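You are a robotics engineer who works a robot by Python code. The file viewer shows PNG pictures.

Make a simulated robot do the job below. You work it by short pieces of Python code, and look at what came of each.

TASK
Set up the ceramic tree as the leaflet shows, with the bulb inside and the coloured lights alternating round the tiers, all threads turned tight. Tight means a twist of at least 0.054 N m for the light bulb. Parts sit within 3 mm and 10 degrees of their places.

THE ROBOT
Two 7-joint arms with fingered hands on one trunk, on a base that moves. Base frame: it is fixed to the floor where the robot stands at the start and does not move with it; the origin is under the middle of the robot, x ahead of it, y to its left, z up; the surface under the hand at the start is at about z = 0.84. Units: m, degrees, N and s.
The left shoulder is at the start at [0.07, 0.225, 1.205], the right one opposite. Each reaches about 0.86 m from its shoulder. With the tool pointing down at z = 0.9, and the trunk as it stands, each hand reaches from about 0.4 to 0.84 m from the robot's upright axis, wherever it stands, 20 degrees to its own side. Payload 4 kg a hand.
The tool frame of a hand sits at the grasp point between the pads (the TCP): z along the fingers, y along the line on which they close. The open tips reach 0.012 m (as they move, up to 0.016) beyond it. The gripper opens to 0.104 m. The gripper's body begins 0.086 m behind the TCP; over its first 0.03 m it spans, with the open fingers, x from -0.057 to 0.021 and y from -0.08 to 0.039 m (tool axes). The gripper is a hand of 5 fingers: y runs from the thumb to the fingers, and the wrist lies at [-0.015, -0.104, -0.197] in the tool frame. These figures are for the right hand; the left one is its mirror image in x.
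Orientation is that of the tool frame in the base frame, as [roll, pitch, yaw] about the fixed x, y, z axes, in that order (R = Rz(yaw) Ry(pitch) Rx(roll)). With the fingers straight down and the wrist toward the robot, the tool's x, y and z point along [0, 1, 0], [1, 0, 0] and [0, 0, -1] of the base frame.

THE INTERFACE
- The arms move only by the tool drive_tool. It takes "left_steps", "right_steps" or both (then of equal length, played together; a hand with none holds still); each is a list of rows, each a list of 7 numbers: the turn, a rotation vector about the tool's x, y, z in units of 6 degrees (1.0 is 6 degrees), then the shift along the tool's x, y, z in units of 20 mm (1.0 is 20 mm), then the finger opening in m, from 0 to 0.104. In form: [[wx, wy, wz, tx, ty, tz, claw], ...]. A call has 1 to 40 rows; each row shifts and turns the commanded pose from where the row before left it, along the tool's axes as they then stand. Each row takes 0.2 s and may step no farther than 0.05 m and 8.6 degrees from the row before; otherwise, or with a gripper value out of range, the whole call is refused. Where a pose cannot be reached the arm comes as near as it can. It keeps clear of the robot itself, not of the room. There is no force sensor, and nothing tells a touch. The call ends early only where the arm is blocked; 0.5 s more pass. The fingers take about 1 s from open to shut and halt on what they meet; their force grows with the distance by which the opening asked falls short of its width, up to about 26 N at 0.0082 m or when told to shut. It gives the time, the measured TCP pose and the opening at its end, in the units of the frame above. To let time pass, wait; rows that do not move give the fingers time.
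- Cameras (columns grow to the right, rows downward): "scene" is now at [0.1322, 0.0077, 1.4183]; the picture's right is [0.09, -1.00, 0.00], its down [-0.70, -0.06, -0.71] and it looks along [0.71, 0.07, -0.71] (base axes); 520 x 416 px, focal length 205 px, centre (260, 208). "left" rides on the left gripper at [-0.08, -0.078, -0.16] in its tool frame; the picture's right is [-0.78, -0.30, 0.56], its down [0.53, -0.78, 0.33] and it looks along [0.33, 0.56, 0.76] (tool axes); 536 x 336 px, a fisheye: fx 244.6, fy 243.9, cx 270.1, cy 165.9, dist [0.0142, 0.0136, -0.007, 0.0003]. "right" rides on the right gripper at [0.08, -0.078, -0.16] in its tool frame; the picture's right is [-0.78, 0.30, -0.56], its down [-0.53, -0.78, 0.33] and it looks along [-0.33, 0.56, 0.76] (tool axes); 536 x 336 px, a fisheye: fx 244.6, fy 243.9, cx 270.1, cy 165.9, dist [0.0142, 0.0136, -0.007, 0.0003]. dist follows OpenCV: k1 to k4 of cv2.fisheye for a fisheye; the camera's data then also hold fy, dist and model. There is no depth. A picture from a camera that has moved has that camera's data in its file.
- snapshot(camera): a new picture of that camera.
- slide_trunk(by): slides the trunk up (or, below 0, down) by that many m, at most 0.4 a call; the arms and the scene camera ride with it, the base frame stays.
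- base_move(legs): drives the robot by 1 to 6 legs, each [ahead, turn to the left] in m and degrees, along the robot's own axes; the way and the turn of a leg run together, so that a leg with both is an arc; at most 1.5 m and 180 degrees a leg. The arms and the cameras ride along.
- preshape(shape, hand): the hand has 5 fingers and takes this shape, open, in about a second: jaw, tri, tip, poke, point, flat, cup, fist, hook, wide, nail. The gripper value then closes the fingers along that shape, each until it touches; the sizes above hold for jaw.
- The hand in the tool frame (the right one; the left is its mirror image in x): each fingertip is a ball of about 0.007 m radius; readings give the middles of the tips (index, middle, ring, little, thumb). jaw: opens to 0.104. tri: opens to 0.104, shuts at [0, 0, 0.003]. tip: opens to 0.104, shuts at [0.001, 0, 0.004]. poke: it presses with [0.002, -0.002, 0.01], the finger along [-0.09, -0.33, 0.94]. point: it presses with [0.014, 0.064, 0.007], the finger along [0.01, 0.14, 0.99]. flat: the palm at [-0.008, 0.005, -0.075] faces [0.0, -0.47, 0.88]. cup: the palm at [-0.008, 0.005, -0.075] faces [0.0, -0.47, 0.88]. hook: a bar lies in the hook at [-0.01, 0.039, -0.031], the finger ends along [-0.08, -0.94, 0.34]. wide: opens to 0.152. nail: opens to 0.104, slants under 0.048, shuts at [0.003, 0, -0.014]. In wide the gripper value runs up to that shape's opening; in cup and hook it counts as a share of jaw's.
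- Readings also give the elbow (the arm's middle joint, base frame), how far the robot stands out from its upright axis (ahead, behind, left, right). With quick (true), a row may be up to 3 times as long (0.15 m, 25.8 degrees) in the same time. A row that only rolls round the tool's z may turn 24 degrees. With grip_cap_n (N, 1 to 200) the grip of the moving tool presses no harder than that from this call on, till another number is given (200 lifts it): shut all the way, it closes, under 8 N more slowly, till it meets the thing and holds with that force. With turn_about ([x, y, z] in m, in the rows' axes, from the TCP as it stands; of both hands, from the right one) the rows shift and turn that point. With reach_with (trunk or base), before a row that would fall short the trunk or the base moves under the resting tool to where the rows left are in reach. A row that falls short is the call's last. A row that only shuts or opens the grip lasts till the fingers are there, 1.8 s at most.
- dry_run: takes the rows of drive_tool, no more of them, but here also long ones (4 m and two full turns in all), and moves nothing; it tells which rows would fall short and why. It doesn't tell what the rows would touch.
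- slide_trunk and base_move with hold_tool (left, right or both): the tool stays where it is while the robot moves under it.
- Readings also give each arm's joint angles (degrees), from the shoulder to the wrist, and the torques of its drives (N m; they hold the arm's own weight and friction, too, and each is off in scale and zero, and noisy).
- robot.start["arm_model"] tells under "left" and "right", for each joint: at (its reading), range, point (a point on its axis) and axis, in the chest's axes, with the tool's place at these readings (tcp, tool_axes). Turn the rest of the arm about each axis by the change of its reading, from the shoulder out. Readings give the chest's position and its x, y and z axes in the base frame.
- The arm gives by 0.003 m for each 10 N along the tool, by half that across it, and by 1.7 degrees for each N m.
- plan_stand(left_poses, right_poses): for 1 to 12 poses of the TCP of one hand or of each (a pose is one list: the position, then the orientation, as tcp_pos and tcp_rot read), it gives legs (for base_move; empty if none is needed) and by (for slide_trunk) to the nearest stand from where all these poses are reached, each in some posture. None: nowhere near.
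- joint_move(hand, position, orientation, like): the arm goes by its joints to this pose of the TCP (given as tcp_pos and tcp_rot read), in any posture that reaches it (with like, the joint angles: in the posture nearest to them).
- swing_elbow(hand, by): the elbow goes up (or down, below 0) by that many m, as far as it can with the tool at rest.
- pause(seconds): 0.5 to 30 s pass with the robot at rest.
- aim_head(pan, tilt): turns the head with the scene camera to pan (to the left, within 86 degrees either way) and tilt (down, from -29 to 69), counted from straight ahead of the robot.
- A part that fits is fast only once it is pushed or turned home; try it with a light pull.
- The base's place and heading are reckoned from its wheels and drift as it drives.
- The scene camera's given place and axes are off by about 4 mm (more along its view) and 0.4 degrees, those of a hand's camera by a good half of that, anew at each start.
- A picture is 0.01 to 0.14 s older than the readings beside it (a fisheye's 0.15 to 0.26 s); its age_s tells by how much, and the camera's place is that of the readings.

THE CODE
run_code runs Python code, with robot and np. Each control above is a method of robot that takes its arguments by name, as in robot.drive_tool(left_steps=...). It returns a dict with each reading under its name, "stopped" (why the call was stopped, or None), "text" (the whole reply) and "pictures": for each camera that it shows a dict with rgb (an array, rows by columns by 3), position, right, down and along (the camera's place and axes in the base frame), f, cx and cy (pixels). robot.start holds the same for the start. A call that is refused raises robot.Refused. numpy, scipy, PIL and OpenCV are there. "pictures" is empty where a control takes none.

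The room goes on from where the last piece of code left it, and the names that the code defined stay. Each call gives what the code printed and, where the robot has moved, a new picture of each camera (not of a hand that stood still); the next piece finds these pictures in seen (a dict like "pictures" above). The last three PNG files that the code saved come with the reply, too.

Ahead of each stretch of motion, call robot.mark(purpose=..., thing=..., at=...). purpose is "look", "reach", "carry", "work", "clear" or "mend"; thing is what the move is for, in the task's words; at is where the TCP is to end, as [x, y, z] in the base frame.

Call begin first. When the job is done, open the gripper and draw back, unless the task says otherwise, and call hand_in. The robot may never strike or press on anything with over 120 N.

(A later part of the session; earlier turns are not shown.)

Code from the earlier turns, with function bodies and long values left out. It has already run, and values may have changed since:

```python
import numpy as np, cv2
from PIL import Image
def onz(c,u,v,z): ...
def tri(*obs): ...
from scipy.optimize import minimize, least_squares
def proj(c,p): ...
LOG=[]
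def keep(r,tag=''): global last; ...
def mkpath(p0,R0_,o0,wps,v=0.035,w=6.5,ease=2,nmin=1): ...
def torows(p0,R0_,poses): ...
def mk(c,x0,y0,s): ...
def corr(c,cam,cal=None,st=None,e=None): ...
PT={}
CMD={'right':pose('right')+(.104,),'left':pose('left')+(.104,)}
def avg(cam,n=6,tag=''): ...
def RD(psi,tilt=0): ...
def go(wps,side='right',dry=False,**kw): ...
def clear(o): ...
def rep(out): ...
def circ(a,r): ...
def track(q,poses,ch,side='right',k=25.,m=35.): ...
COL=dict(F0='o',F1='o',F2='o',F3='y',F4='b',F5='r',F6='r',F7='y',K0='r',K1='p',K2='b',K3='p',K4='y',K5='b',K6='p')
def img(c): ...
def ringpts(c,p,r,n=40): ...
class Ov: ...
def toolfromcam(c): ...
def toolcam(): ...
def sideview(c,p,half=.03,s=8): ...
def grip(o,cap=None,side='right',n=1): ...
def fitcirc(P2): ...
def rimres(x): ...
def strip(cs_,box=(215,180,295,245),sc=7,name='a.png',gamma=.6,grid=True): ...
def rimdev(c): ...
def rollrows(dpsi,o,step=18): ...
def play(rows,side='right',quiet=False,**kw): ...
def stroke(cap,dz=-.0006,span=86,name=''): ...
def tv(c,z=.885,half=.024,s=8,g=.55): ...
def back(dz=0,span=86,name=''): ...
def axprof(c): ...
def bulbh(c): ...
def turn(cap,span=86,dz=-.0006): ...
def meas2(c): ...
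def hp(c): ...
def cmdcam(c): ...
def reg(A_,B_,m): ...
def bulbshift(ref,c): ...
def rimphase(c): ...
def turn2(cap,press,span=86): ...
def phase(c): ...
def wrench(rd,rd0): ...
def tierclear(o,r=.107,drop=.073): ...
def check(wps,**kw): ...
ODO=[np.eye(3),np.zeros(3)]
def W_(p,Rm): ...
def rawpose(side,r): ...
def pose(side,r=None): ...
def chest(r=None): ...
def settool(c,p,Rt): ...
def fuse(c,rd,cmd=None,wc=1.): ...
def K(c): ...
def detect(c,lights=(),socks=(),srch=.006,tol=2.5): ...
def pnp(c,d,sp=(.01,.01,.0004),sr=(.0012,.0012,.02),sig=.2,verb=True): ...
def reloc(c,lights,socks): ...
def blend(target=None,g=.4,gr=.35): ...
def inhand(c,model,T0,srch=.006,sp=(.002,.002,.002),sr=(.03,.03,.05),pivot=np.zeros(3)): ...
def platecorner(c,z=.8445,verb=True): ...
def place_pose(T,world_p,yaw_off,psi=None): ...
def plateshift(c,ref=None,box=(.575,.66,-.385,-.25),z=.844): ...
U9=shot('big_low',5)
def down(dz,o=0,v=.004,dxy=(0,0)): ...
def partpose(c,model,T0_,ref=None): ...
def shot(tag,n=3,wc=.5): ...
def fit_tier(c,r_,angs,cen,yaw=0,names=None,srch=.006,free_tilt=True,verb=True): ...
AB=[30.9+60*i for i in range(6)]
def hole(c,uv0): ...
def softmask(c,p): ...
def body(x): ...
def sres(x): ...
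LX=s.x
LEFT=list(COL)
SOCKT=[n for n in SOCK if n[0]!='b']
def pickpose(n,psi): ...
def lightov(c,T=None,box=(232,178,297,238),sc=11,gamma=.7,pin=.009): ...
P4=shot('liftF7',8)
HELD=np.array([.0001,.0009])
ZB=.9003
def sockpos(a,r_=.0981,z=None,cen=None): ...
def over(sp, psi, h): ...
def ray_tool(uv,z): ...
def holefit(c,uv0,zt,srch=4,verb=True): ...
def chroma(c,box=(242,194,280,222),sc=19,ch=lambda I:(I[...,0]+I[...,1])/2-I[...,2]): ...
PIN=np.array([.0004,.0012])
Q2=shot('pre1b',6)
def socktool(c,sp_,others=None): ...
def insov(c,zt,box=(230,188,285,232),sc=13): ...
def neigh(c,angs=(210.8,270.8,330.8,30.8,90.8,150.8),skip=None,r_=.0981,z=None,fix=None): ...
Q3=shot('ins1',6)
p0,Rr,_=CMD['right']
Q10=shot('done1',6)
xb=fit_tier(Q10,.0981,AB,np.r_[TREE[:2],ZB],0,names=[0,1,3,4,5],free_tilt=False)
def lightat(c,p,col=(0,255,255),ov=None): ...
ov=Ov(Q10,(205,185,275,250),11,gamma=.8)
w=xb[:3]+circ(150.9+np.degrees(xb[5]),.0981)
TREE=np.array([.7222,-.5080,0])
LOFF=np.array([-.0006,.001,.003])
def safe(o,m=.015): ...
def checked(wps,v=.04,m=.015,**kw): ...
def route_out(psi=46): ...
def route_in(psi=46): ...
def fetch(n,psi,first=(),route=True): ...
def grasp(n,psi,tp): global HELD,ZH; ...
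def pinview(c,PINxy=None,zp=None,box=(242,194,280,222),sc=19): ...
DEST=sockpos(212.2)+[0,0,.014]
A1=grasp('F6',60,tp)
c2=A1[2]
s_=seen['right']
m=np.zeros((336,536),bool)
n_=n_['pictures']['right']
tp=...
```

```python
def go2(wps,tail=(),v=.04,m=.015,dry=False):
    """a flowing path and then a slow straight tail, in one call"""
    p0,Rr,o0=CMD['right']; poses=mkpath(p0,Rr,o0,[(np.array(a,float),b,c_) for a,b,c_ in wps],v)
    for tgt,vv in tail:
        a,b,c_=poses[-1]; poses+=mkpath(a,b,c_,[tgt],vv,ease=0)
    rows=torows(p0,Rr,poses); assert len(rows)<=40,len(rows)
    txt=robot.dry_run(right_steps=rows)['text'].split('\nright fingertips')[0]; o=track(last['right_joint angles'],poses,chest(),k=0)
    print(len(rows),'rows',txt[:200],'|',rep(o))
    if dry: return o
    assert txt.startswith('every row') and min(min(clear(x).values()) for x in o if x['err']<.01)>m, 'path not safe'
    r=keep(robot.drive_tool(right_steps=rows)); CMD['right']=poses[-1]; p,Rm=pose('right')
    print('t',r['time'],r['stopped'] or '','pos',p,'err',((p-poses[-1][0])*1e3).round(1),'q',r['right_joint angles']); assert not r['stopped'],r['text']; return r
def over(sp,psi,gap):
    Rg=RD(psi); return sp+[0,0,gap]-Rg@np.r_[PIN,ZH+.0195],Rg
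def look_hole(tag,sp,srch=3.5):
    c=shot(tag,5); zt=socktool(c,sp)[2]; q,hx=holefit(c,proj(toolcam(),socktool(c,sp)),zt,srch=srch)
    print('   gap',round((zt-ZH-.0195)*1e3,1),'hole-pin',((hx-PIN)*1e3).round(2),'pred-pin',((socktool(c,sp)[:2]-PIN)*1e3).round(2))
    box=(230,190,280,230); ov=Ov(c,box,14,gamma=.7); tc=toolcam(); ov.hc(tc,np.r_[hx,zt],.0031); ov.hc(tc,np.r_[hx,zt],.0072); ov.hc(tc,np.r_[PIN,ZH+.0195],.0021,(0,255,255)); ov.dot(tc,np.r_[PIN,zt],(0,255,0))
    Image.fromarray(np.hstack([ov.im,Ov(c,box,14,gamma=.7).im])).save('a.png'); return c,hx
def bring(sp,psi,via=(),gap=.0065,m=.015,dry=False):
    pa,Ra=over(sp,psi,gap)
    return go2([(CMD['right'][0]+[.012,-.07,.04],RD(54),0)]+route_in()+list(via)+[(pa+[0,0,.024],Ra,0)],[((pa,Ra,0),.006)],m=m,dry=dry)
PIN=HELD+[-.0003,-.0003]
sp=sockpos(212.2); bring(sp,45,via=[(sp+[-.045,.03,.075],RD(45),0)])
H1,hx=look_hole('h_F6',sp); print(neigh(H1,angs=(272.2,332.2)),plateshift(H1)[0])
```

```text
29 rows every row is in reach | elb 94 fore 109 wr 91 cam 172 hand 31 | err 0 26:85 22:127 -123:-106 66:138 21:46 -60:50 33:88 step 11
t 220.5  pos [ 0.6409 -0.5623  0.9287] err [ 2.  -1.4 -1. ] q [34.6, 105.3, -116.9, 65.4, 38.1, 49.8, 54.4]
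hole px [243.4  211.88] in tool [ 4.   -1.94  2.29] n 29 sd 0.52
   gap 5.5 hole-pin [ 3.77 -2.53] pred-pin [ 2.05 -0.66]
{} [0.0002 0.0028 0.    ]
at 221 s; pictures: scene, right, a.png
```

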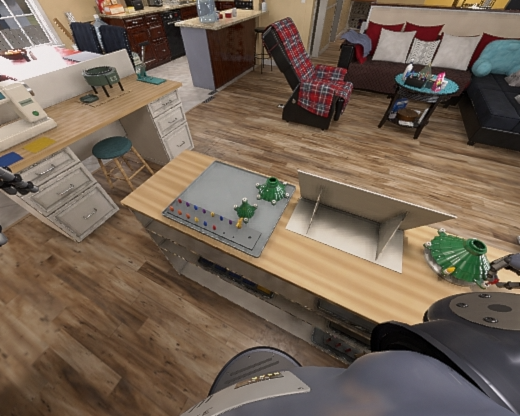

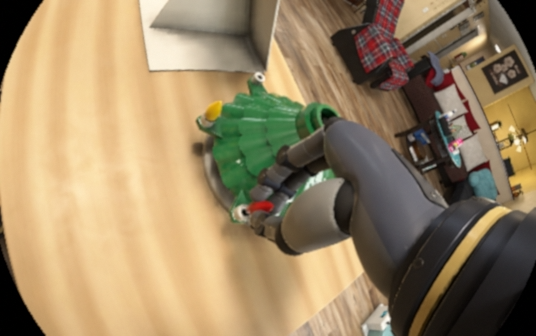

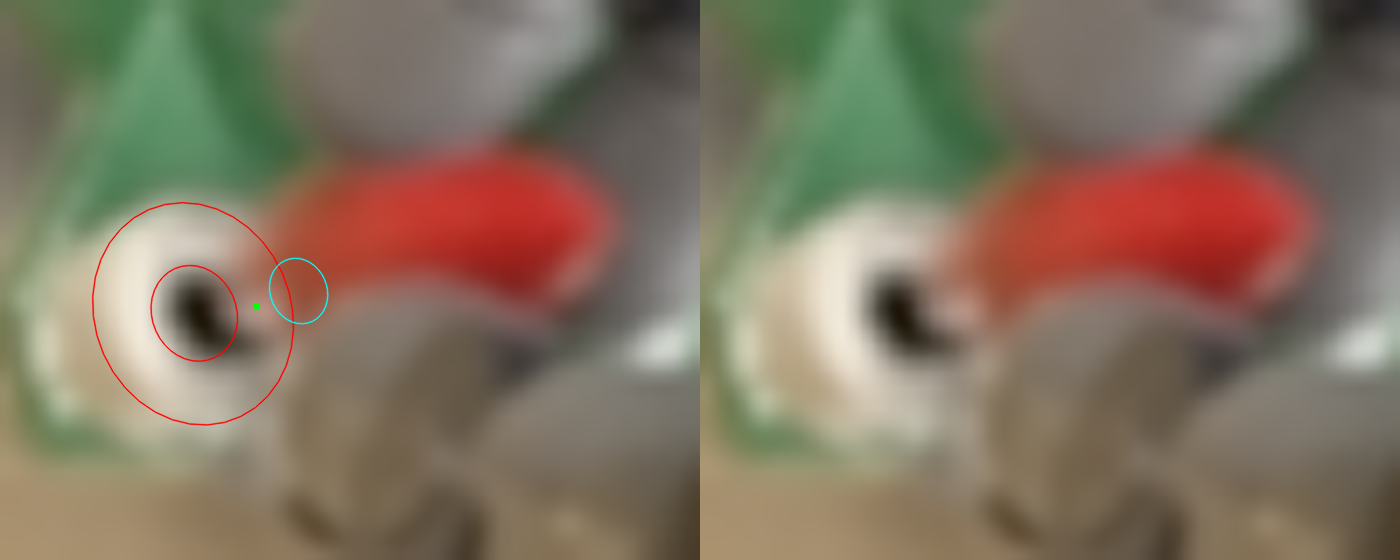

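```python
print((np.array(last['right_fingertips'])[[0,1,4]]*1e3).round(1).tolist(),last['right_opening'])
from scipy.special import erf
def jac(zt,uv):
    p=ray_tool(uv,zt); tc=toolcam(); return np.stack([proj(tc,p+e*.001)-proj(tc,p) for e in np.eye(3)],1)   # px per mm
THUMB=np.zeros((336,536),np.uint8); cv2.fillPoly(THUMB,[np.array([(247,222),(249,215),(252,211),(257,208),(266,208),(280,215),(280,240),(247,240)])],1)
def fit_hp(c,hole0,pin0,zt,rh=2.85,rp=2.15,sig=1.05,free=(),verb=True,win=5.6):
    I=img(c); Ji=np.linalg.inv(jac(zt,hole0)[:,:2]); ax=-jac(zt,hole0)[:,2]; s_=np.sqrt(abs(np.linalg.det(np.linalg.inv(Ji))))
    n=4; x0,y0=int(hole0[0])-12,int(hole0[1])-12; N=28; gy,gx=np.mgrid[:N*n,:N*n]; U=np.stack([(gx+.5)/n-.5+x0,(gy+.5)/n-.5+y0],-1)
    yy,xx=np.mgrid[y0:y0+N,x0:x0+N]; Pp=np.stack([xx,yy],-1).astype(float); sub=I[y0:y0+N,x0:x0+N]
    a=Ji@ax; a/=np.linalg.norm(a)
    x=np.r_[hole0,pin0 if pin0 is not None else (0,0),rh,rp,sig]; idx=[0,1]+([2,3] if pin0 is not None else [])+list(free)
    for it in range(2):
        m=(np.linalg.norm((Pp-x[:2])@Ji.T,axis=-1)<win)
        if pin0 is not None:
            q=(Pp-x[2:4])@Ji.T; m|=(np.linalg.norm(q,axis=-1)<3.6); m&=(q@a<1.2); m&=THUMB[y0:y0+N,x0:x0+N]==0
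        def model(x):
            H=np.clip((x[4]-np.linalg.norm((U-x[:2])@Ji.T,axis=-1))*s_*n+.5,0,1)
            if pin0 is not None:
                q=(U-x[2:4])@Ji.T; t=np.maximum(q@a,0); Pm=np.clip((x[5]-np.linalg.norm(q-t[...,None]*a,axis=-1))*s_*n+.5,0,1)
                Pm=np.maximum(Pm,np.clip((5.2-np.linalg.norm(q-a*8.3,axis=-1))*s_*n+.5,0,1))
            else: Pm=0*H
            Rg_=(1-H)*(1-Pm); dx,dy=(U-x[:2])[...,0]/5,(U-x[:2])[...,1]/5
            B_=[H*(1-Pm),Rg_,Rg_*dx,Rg_*dy]+([Pm] if pin0 is not None else [])
            A_=np.stack([cv2.resize(cv2.GaussianBlur(b.astype(np.float32),(0,0),x[6]*n),(N,N),interpolation=cv2.INTER_AREA)[m] for b in B_],1).astype(float)
            Y=sub[m].astype(float); co=np.linalg.lstsq(np.vstack([A_,np.eye(A_.shape[1])[:1]*1.]),np.vstack([Y,[[30,30,22]]]),rcond=None)[0]; E_=A_@co-Y; mu=E_.mean(1,keepdims=True)
            return (mu+2.*(E_-mu)).ravel(),co
        def f(y):
            z=x.copy(); z[idx]=y; return model(z)[0]
        s=least_squares(f,x[idx],diff_step=None,jac=lambda y:np.stack([(f(y+e*.05)-f(y-e*.05))/.1 for e in np.eye(len(y))],1),loss='soft_l1',f_scale=12,max_nfev=25); x[idx]=s.x
    if verb: print('hole',x[:2].round(2),'pin',x[2:4].round(2),'r',x[4:].round(2),'rms',np.std(s.fun).round(1))
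    return x
x_=fit_hp(Q1,np.array([243.5,214.]),None,.036,free=(4,6))
for c,uv in((U9,(141.,177)),(U9,(162.7,290.)),(Q10,(276.5,299.5))): fit_hp(c,np.array(uv),None,.053,free=(4,6))
x_=fit_hp(Q2,np.array([249.,209.6]),np.array([251.5,209.6]),.0268)
x_=fit_hp(Q3,np.array([250.3,208.4]),np.array([251.5,209.2]),.0235)
x_=fit_hp(H1,np.array([244.5,211.6]),np.array([247.9,210.4]),.0283)
def hpview(c,x,zt,box=(232,192,282,230),sc=14):
    ov=Ov(c,box,sc,gamma=.75); tc=toolcam(); ov.hc(tc,ray_tool(x[:2],zt),.00285); ov.hc(tc,ray_tool(x[:2],zt),.0072); ov.hc(tc,ray_tool(x[2:4],zt),.00215,(0,255,255))
    return np.hstack([ov.im,Ov(c,box,sc,gamma=.75).im])
Image.fromarray(np.vstack([hpview(H1,x_,.0283),np.hstack([Ov(A1[2],(232,192,282,230),14,gamma=.6,gain=1.5).im]*2)])).save('a.png')
S16=avg('scene',8,'h_F6'); Ov(S16,(470,262,515,300),18,gamma=.8).save('b.png')
```

```text
[[8.9, 7.5, 3.8], [-9.0, 5.5, 4.2], [0.3, -12.1, 1.7]] 0.0059
hole [243.76 213.92] pin [0. 0.] r [3.69 2.15 1.11] rms 13.7
hole [140.95 176.75] pin [0. 0.] r [3.33 2.15 0.92] rms 8.4
hole [162.83 289.69] pin [0. 0.] r [3.22 2.15 0.93] rms 8.9
hole [276.52 300.01] pin [0. 0.] r [3.03 2.15 1.  ] rms 5.5
hole [249.08 209.4 ] pin [250.66 208.87] r [2.85 2.15 1.05] rms 6.7
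hole [247.95 206.3 ] pin [251.65 208.39] r [2.85 2.15 1.05] rms 11.1
hole [244.42 212.01] pin [246.76 210.74] r [2.85 2.15 1.05] rms 10.1
at 221 s; pictures: a.png, b.png
```

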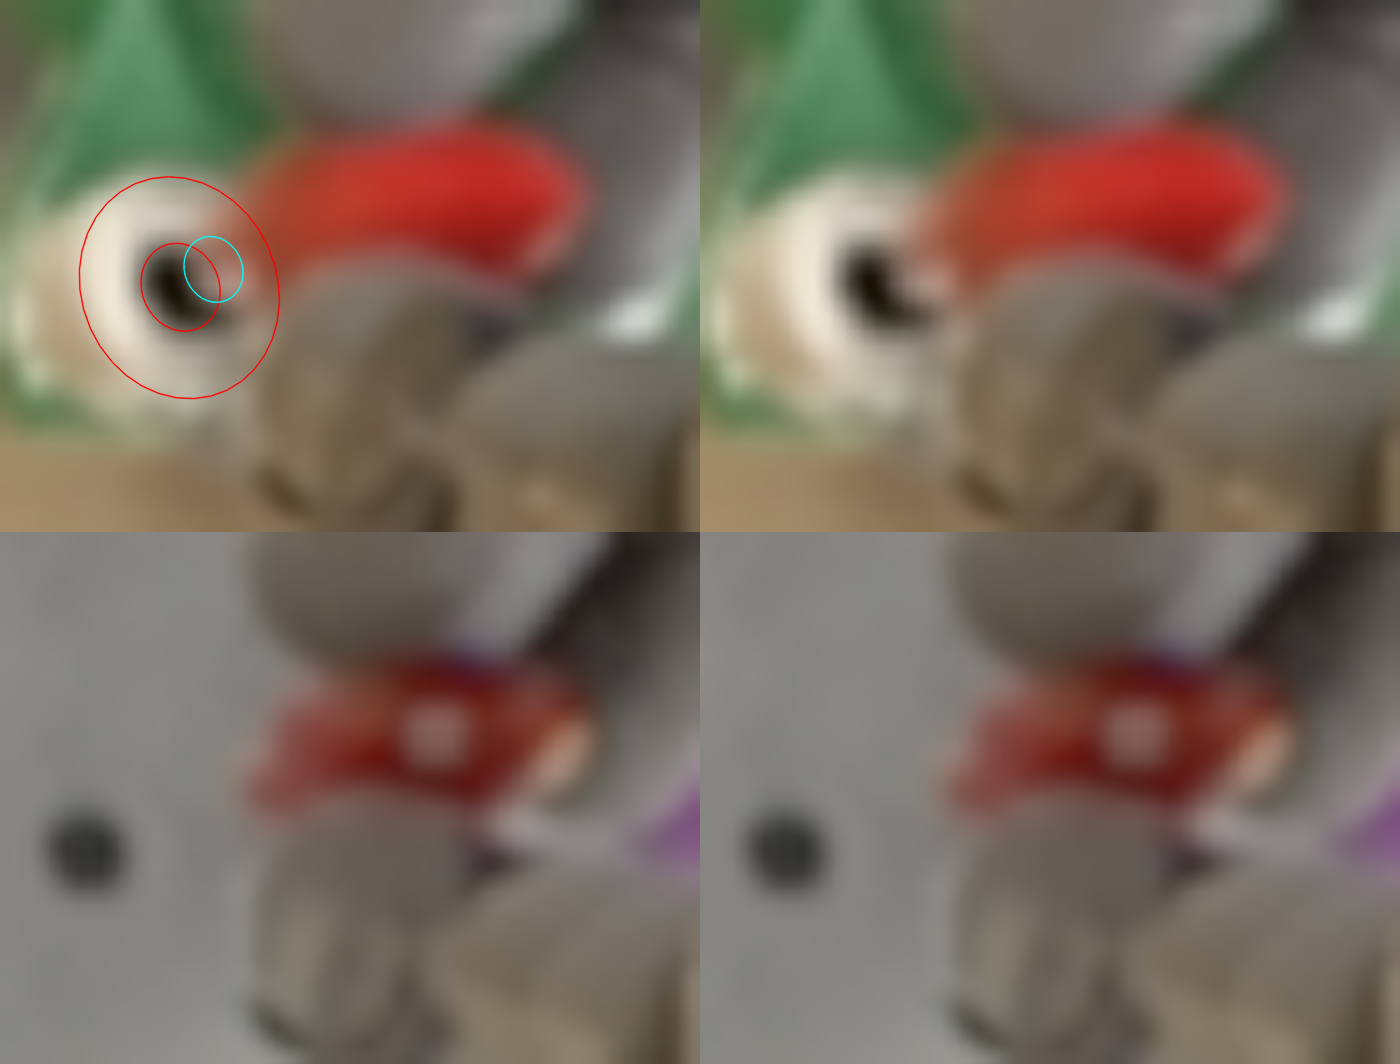

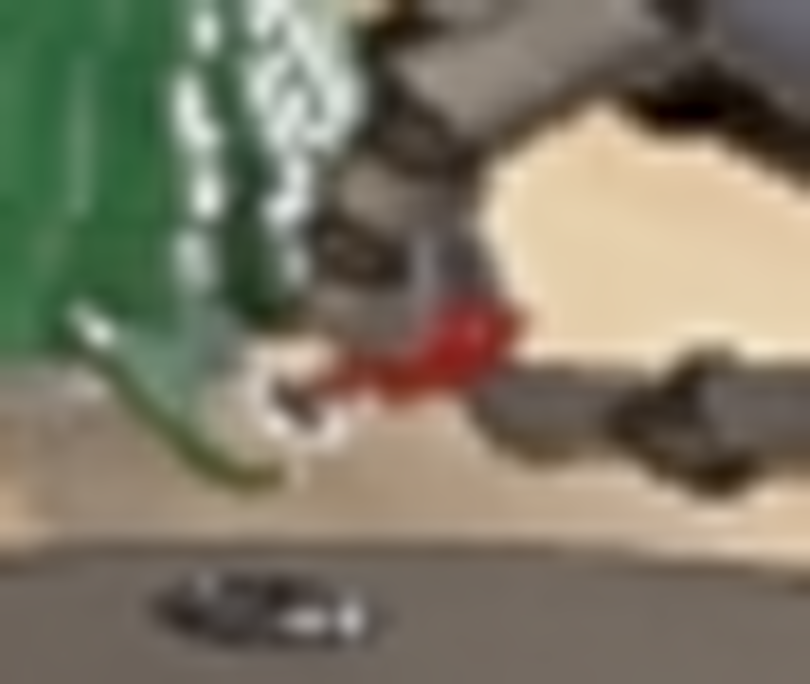

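```python
x_=fit_hp(H1,np.array([244.5,211.6]),np.array([247.9,210.4]),.0283,rh=3.2,sig=.95)
cs=corr(S16,'scene'); kh=K(H1); f_=mk(None,470,262,18)
hw=onz(kh,*x_[:2],ZB); dS=proj(cs,hw)-np.array(f_(297,403)); print('hole world',hw,'scene offset',dS)
for nm,uh,us in (('pin',x_[2:4],(328,388)),('tip',(273.0,205.3),(520,320))):
    p,e=tri((kh,*uh),(cs,*(np.array(f_(*us))+dS))); print(nm,'rel hole, tool axes',(H1['tool'][1].T@(p-hw)*1e3).round(1),'in tool',(H1['tool'][1].T@(p-H1['tool'][0])*1e3).round(1),e)
```

```text
hole [244.59 212.02] pin [247.01 210.63] r [3.2  2.15 0.95] rms 9.9
hole world [ 0.6378 -0.5609  0.9003] scene offset [1.6339 0.8776]
pin rel hole, tool axes [ 0.7 -0.1 -6.5] in tool [ 3.6 -1.6 21.9] [0.0004, 0.0004]
tip rel hole, tool axes [ -3.6  -0.6 -37.9] in tool [-0.7 -2.1 -9.4] [0.0013, 0.0013]
at 221 s; pictures: none, as the robot has not moved
```

```python
def seq(targets,v=.002,o=0,quiet=False):
    p,Rr,o0=CMD['right']; poses=[]
    for t in targets:
        a=poses[-1][0] if poses else p; poses+=mkpath(a,Rr,o0,[(t,Rr,o)],v,ease=0)
    r=keep(robot.drive_tool(right_steps=torows(p,Rr,poses))); CMD['right']=poses[-1]; pm=pose('right')[0]
    if not quiet: print('t',r['time'],r['stopped'] or '','pos',pm,'err',((pm-poses[-1][0])*1e3).round(1))
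    return r
robot.mark(purpose='work',thing='red light',at=[float(x) for x in DEST])
hole_t=ray_tool(x_[:2],socktool(H1,sp)[2]); C0=CMD['right'][0].copy(); Rt=H1['tool'][1]
def at(ht): return C0+Rt@(hole_t-ht)
pinpx=np.array([247.2,210.6]); print(hole_t*1e3,[ray_tool(pinpx,z)*1e3 for z in(.026,.0205)])
seq([at(ray_tool(pinpx,.026)),at(ray_tool(pinpx,.0205))]); H2=shot('in_F6',5); print(wrench(last,H1['rd']))
S17=avg('scene',8,'in_F6')
Image.fromarray(np.hstack([Ov(c,(232,192,282,230),14,gamma=.75).im for c in(H1,H2)])).save('a.png')
Image.fromarray(np.hstack([Ov(s_,(470,262,515,300),16,gamma=.8).im for s_ in(S16,S17)])).save('b.png')
```

```text
[ 2.8906 -1.4883 28.4238] [array([ 2.0504, -0.0647, 26.    ]), array([ 4.318 , -2.4649, 20.5   ])]
t 222.1  pos [ 0.6414 -0.5607  0.921 ] err [ 0.8  0.4 -0.7]
(array([ 0. ,  0.6, -0.3]), array([ 0.017, -0.013, -0.069]))
at 222 s; pictures: scene, right, a.png, b.png
```

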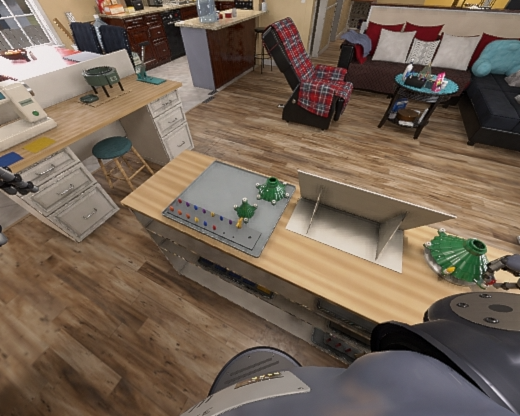

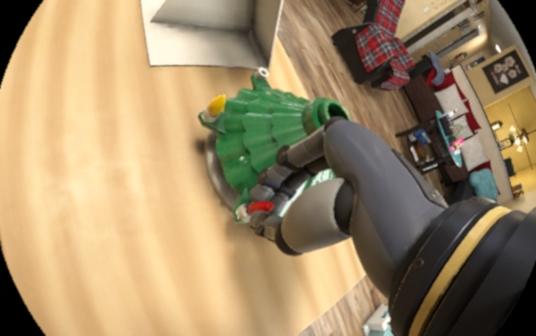

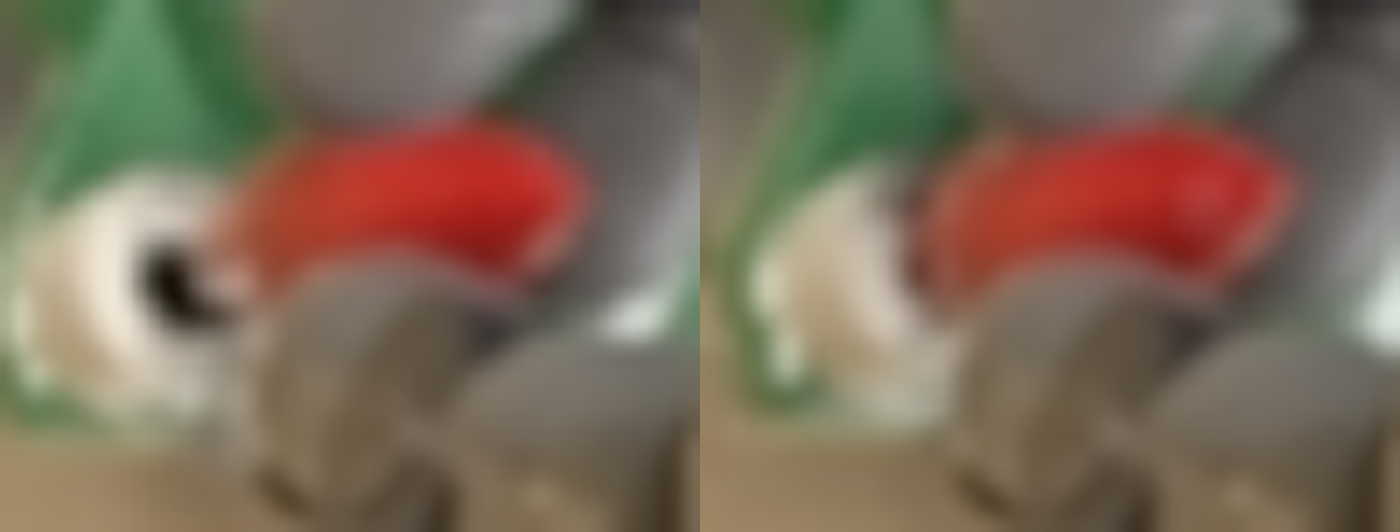

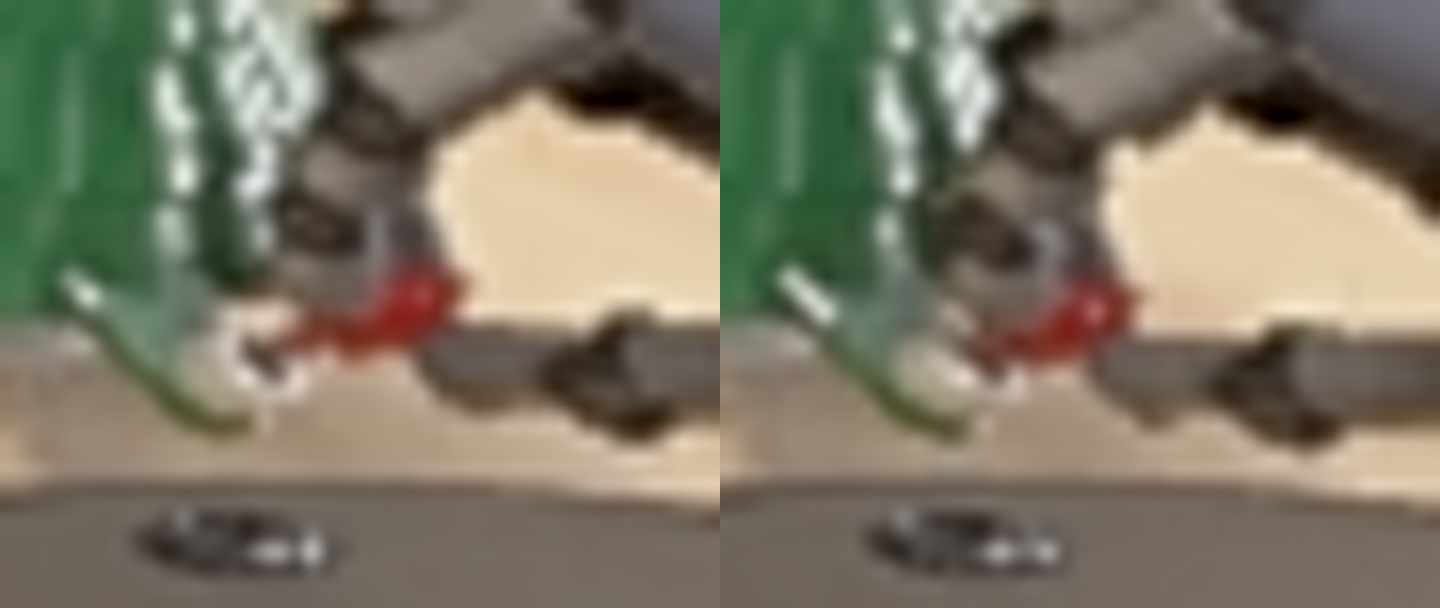

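```python
seq([at(np.array([.003,-.0018,.018])),at(np.array([.001,-.0008,.0135])),at(np.array([.0008,-.0007,.0112]))]); H3=shot('seat_F6',5); print(wrench(last,H1['rd'])); S18=avg('scene',8,'seat_F6')
seq([CMD['right'][0]+[0,0,.008]]); H4=shot('pull_F6',5); print(wrench(last,H1['rd'])); S19=avg('scene',8,'pull_F6')
Image.fromarray(np.hstack([Ov(c,(232,192,282,230),14,gamma=.75).im for c in(H3,H4)])).save('a.png')
Image.fromarray(np.hstack([Ov(s_,(420,222,515,300),5,gamma=.8).im for s_ in(S17,S18,S19)])).save('b.png')
Image.fromarray(np.hstack([Ov(s_,(470,262,515,300),16,gamma=.8).im for s_ in(S18,S19)])).save('c.png')
```

```text
t 223.9  pos [ 0.638  -0.5607  0.9132] err [ 1.2 -0.8  0.7]
(array([-0.6,  0.3, -2.9]), array([ 0.026, -0.012, -0.03 ]))
t 225.3  pos [ 0.6374 -0.56    0.9207] err [ 0.6 -0.1  0.2]
(array([-1.6,  0.4,  0.3]), array([ 0.005,  0.021, -0.122]))
at 225 s; pictures: scene, right, a.png, b.png, c.png
```

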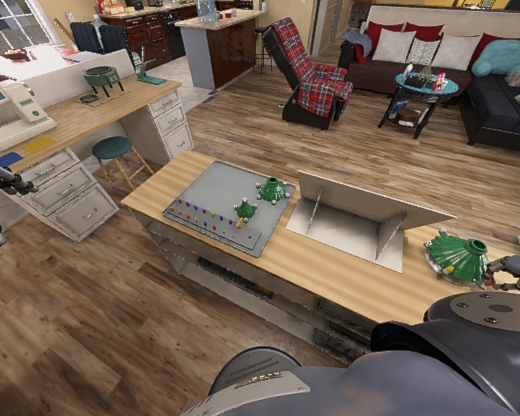

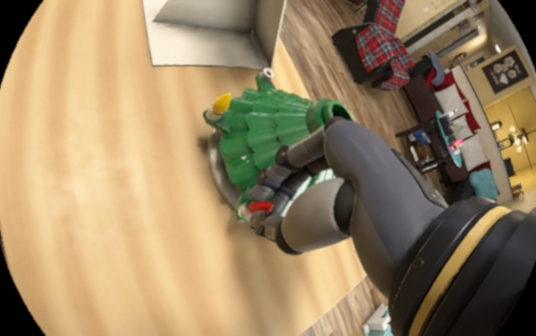

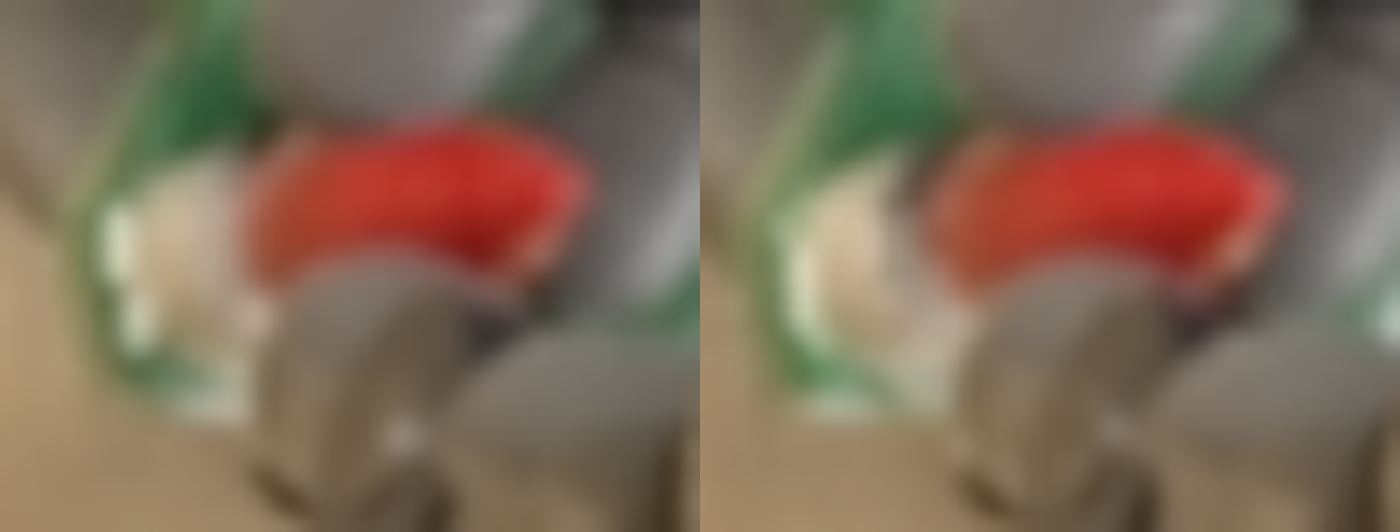

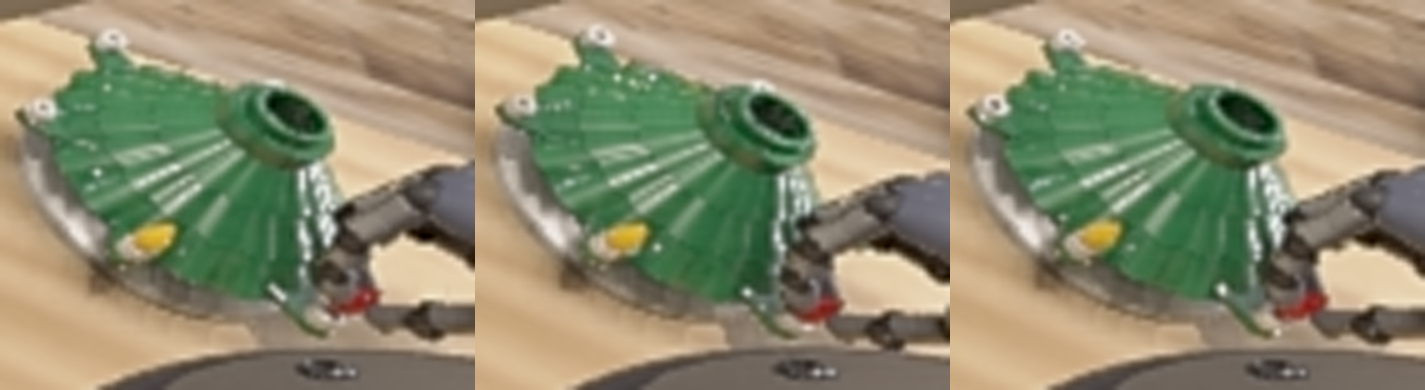

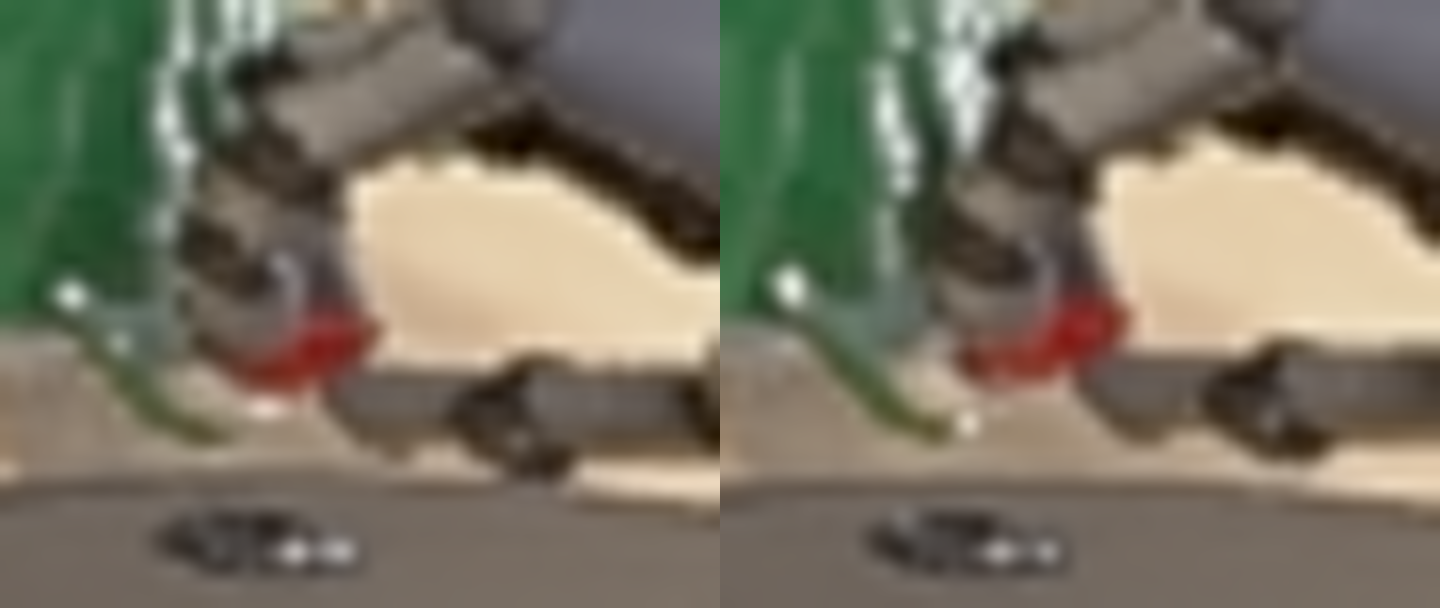

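```python
print([(i,l.get('tag')) for i,l in enumerate(LOG) if l.get('tag')])
c=shot('redpull',5); S=avg('scene',4,'sc')
Image.fromarray(np.hstack([cv2.resize(c['rgb'],None,fx=1.5,fy=1.5,interpolation=cv2.INTER_CUBIC)[:504],cv2.resize(S['rgb'],(630,504),interpolation=cv2.INTER_CUBIC)])).save('a.png')
strip([c],name='b.png',sc=9)
```

```text
[(0, 'start'), (1, 'start'), (2, 'start'), (3, 'stand'), (4, 'stand'), (5, 'stand'), (6, 'leaflet'), (7, 'leaflet'), (8, 'behind'), (9, 'leaflet_tri'), (10, 'over'), (11, 'over'), (12, 'stand2'), (13, 'stand2'), (14, 'stand2'), (15, 'flip'), (16, 'prebulb'), (17, 'bulb_open'), (18, 'bulb_closed'), (19, 'bulb_lift'), (20, 's4'), (21, 'base1'), (22, 'base2'), (23, 'base3'), (24, 'base3'), (25, 'in1'), (26, 'in2'), (27, 'turn1'), (28, 'bh2'), (29, 'be2'), (30, 'bh3'), (31, 'bh4'), (32, 'bh5'), (33, 'bh6'), (34, 'bh7'), (35, 'bh8'), (36, 'be'), (37, 'bh9'), (38, 'be'), (39, 'bh10'), (40, 'be'), (41, 'bh11'), (42, 'be'), (43, 'bh12'), (44, 'be'), (45, 'bh13'), (46, 'be'), (47, 'bh14'), (48, 'be'), (49, 'bh15'), (50, 'pre'), (51, 'g'), (52, 'tw'), (53, 'tw2'), (54, 'base_done'), (55, 'base_done'), (56, 'pre_turn'), (57, 'turned'), (58, 'pre_big'), (59, 'big_open'), (60, 'big_closed'), (61, 'big_lift'), (62, 'turned_back'), (63, 'big_above'), (64, 'big_above'), (65, 'big_low'), (66, 'big_low'), (67, 'big_down'), (68, 'big_down'), (69, 'big_press'), (70, 'big_press'), (71, 'big_press2'), (72, 'big_pull'), (73, 'big_pull'), (74, 'big_set'), (75, 'big_set'), (76, 'preF7'), (77, 'openF7'), (78, 'closedF7'), (79, 'liftF7'), (80, 'pre1'), (81, 'pre1b'), (82, 'ins1'), (83, 'ins2'), (84, 'ins3'), (85, 'ins3'), (86, 'ins4'), (87, 'ins4'), (88, 'ins5'), (89, 'ins5'), (90, 'pull'), (91, 'pull'), (92, 'ins6'), (93, 'done1'), (94, 'preF6'), (95, 'openF6'),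 (96, 'closedF6'), (97, 'liftF6'), (98, 'h_F6'), (99, 'h_F6'), (100, 'in_F6'), (101, 'in_F6'), (102, 'seat_F6'), (103, 'seat_F6'), (104, 'pull_F6'), (105, 'pull_F6')]
at 225 s; pictures: a.png, b.png
```

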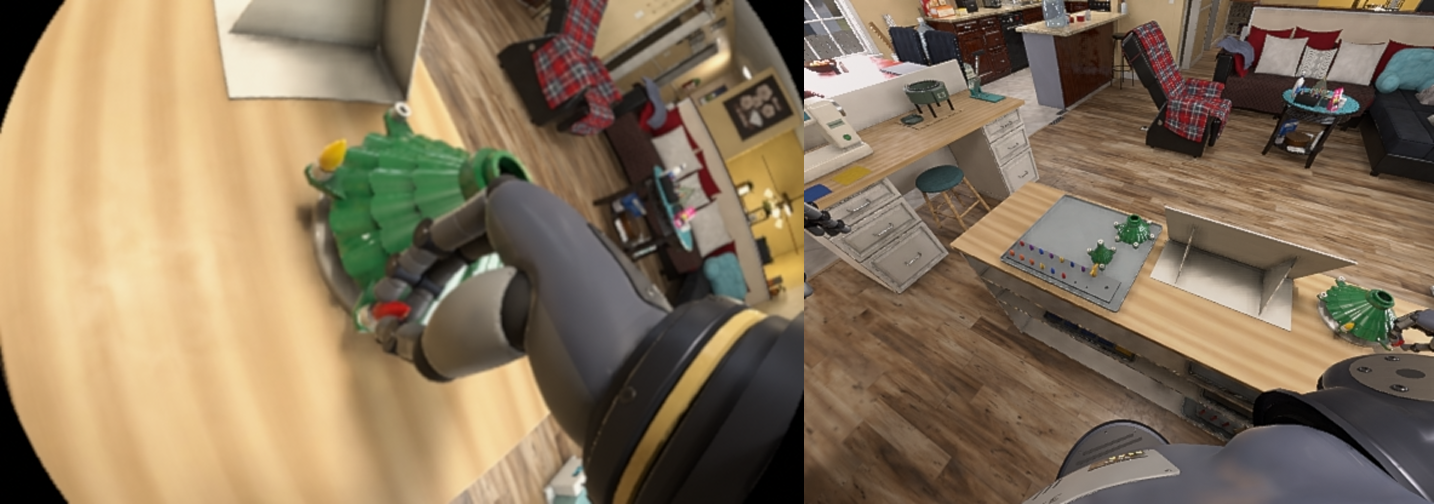

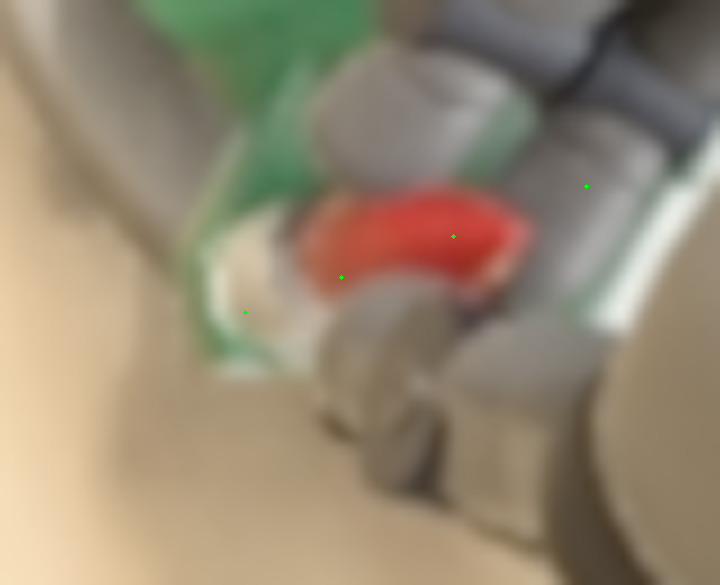

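```python
for i in (6,7,9): print(i,LOG[i].keys(),LOG[i].get('cam'),LOG[i]['c']['rgb'].shape)
ims=[cv2.resize(LOG[i]['c']['rgb'],None,fx=2.4,fy=2.4,interpolation=cv2.INTER_CUBIC) for i in (7,9)]
Image.fromarray(ims[0]).save('a.png'); Image.fromarray(ims[1]).save('b.png')
import os; print(sorted(os.listdir('.')))
```

```text
6 dict_keys(['tag', 'cam', 'c', 'r']) right (336, 536, 3)
7 dict_keys(['tag', 'cam', 'c', 'r']) right (336, 536, 3)
9 dict_keys(['tag', 'cam', 'c', 'r']) right (336, 536, 3)
['.link', '.mark', '.new', '.shown', 'a.png', 'b.png', 'c.png', 'now.json', 'pics', 'printed.txt']
at 225 s; pictures: a.png, b.png
```

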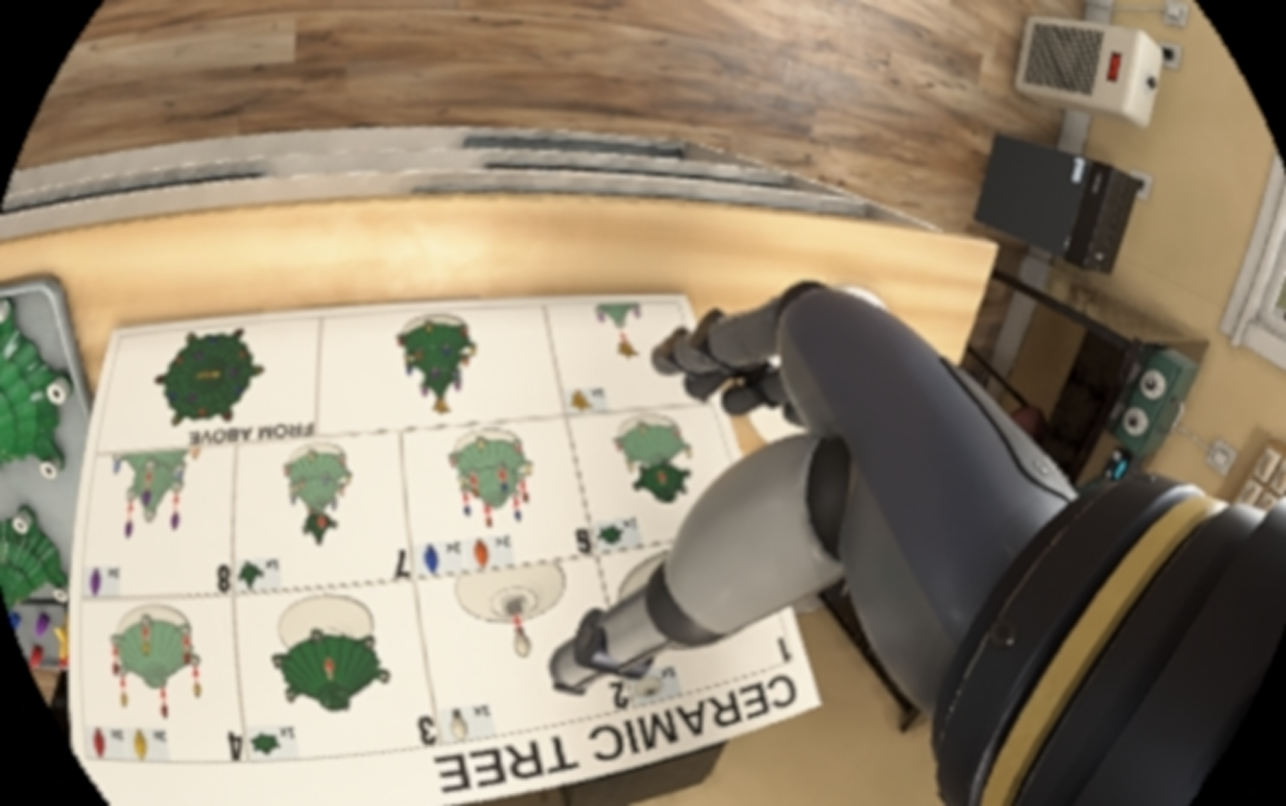

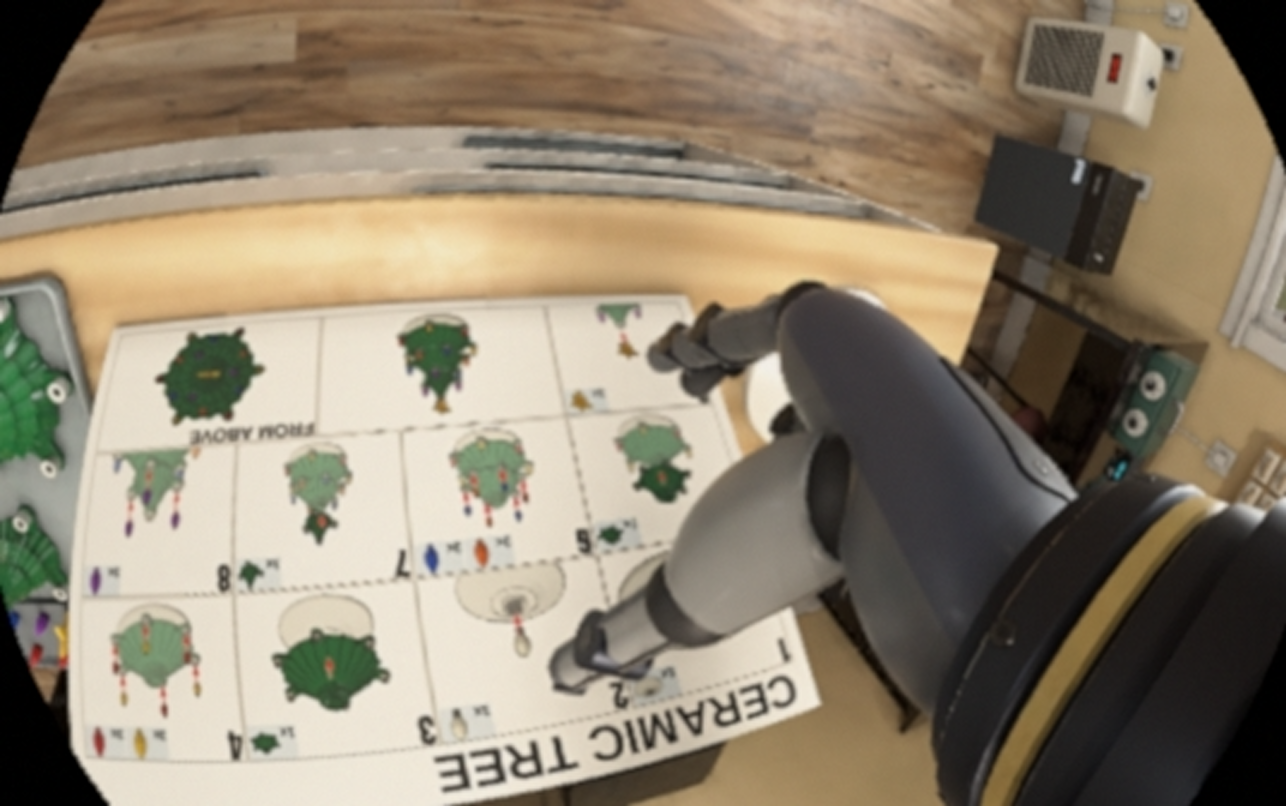

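```python
idx=[i for i in list(range(82,94))+list(range(98,107)) if LOG[i]['cam']=='right']
for i in idx:
    c_=LOG[i]['c']; rd=c_.get('rd',LOG[i]['r'])
    print(i,LOG[i]['tag'],rd['time'],rd['right_tcp_pos'],'cmd',c_['cmd'][0].round(4) if 'cmd' in c_ else None,rd['right_opening'],rd['right_joint torques'])
cs=[LOG[i]['c'] for i in idx if LOG[i]['tag'] in('ins4','ins5','pull','ins6','done1')]
strip(cs,box=(230,180,295,235),sc=5,name='a.png',grid=False)
cs=[LOG[i]['c'] for i in idx if LOG[i]['tag'] in('h_F6','in_F6','seat_F6','pull_F6')]
strip(cs,box=(230,180,295,235),sc=6,name='b.png',grid=False)
```

```text
82 ins1 195.9 [0.6358, -0.4618, 0.9233] cmd [ 0.6358 -0.4617  0.9213] 0.003 [-0.35, 13.15, 0.96, -3.02, 0.24, 0.3, -0.06]
83 ins2 196.8 [0.6355, -0.4597, 0.9224] cmd [ 0.6349 -0.4606  0.9213] 0.003 [-0.65, 12.58, 0.6, -2.4, 0.07, 0.41, 0.03]
84 ins3 197.7 [0.6348, -0.4595, 0.9164] cmd [ 0.6349 -0.4606  0.9173] 0.0029 [0.0, 13.79, 1.66, -3.21, 0.3, 0.52, 0.0]
86 ins4 198.6 [0.6363, -0.4598, 0.9135] cmd [ 0.6349 -0.4606  0.9128] 0.0029 [-0.03, 12.88, 0.73, -2.6, 0.19, 0.5, -0.02]
88 ins5 199.3 [0.6343, -0.4595, 0.9113] cmd [ 0.6349 -0.4606  0.9108] 0.0037 [-0.14, 12.88, 0.93, -2.94, 0.25, 0.24, -0.07]
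90 pull 200.4 [0.635, -0.4591, 0.9167] cmd [ 0.6349 -0.4606  0.9173] 0.0044 [-1.0, 14.17, 1.57, -2.71, 0.18, 0.5, 0.06]
92 ins6 201.6 [0.6353, -0.4587, 0.9125] cmd [ 0.6349 -0.4606  0.9111] 0.0053 [-0.31, 12.38, 1.0, -3.52, 0.26, 0.22, -0.09]
93 done1 204.8 [0.6256, -0.4601, 0.9607] cmd [ 0.6249 -0.4606  0.9611] 0.023 [-1.03, 13.26, 2.01, -3.6, 0.22, 0.55, 0.08]
98 h_F6 220.5 [0.6419, -0.5609, 0.9287] cmd [ 0.6389 -0.5609  0.9297] 0.0059 [-1.52, 14.94, 0.61, -4.31, 0.48, 0.38, -0.06]
100 in_F6 222.1 [0.6424, -0.5593, 0.921] cmd [ 0.6406 -0.5611  0.9217] 0.006 [-1.08, 14.29, 0.34, -4.3, 0.58, 0.49, 0.01]
102 seat_F6 223.9 [0.639, -0.5593, 0.9132] cmd [ 0.6368 -0.5599  0.9125] 0.0062 [-1.31, 13.15, -0.53, -4.06, 0.28, 0.3, -0.04]
104 pull_F6 225.3 [0.6384, -0.5586, 0.9207] cmd [ 0.6368 -0.5599  0.9205] 0.005 [-2.26, 14.51, 0.34, -4.27, 0.35, 0.53, 0.1]
106 redpull 225.3 [0.6384, -0.5586, 0.9207] cmd [ 0.6368 -0.5599  0.9205] 0.005 [-2.26, 14.51, 0.34, -4.27, 0.35, 0.53, 0.1]
at 225 s; pictures: a.png, b.png
```

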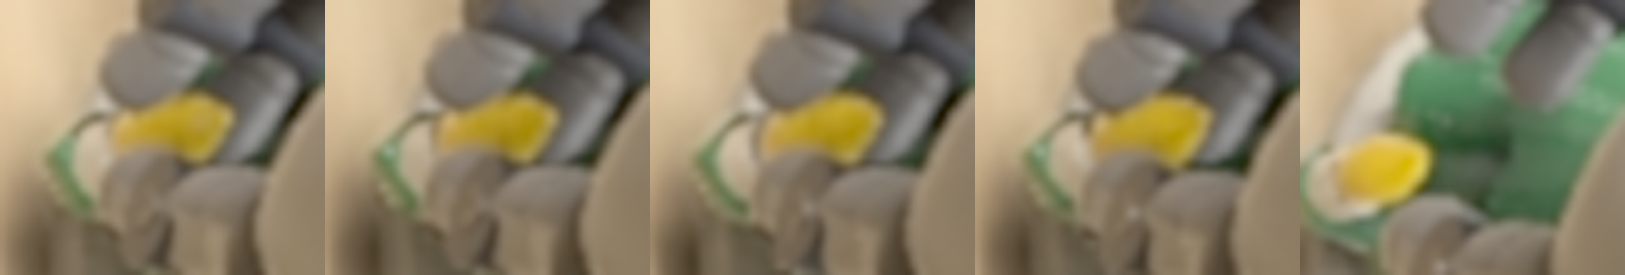

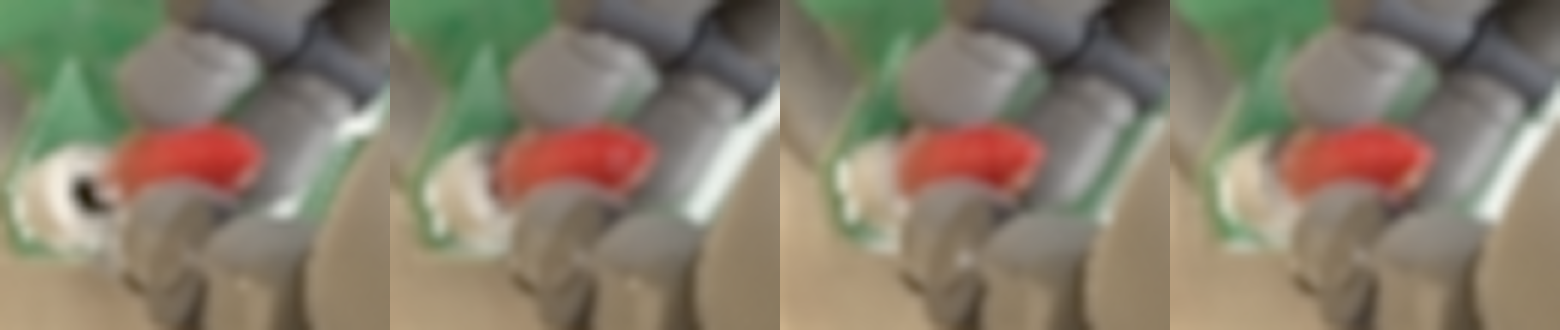

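```python
c=LOG[106]['c']; sh_,cc=plateshift(c); print(sh_,cc)
k=K(c); 
ov=Ov(c,(195,80,245,135),14,gamma=.8)
for a in (152.2,):
    sp=sockpos(a)-sh_; ov.hc(k,sp,.0072); lightat(c,sp+[0,0,.0108],ov=ov)
Image.fromarray(np.hstack([ov.im,Ov(c,(195,80,245,135),14,gamma=.8).im])).save('a.png'); print(neigh(c,angs=[32.2+60*i for i in range(6)],fix=sh_))
```

```text
[ 0.0001 -0.0005  0.    ] 0.9899222804112379
{92.2: array([ 3.4, -0.8])}
at 225 s; pictures: a.png
```

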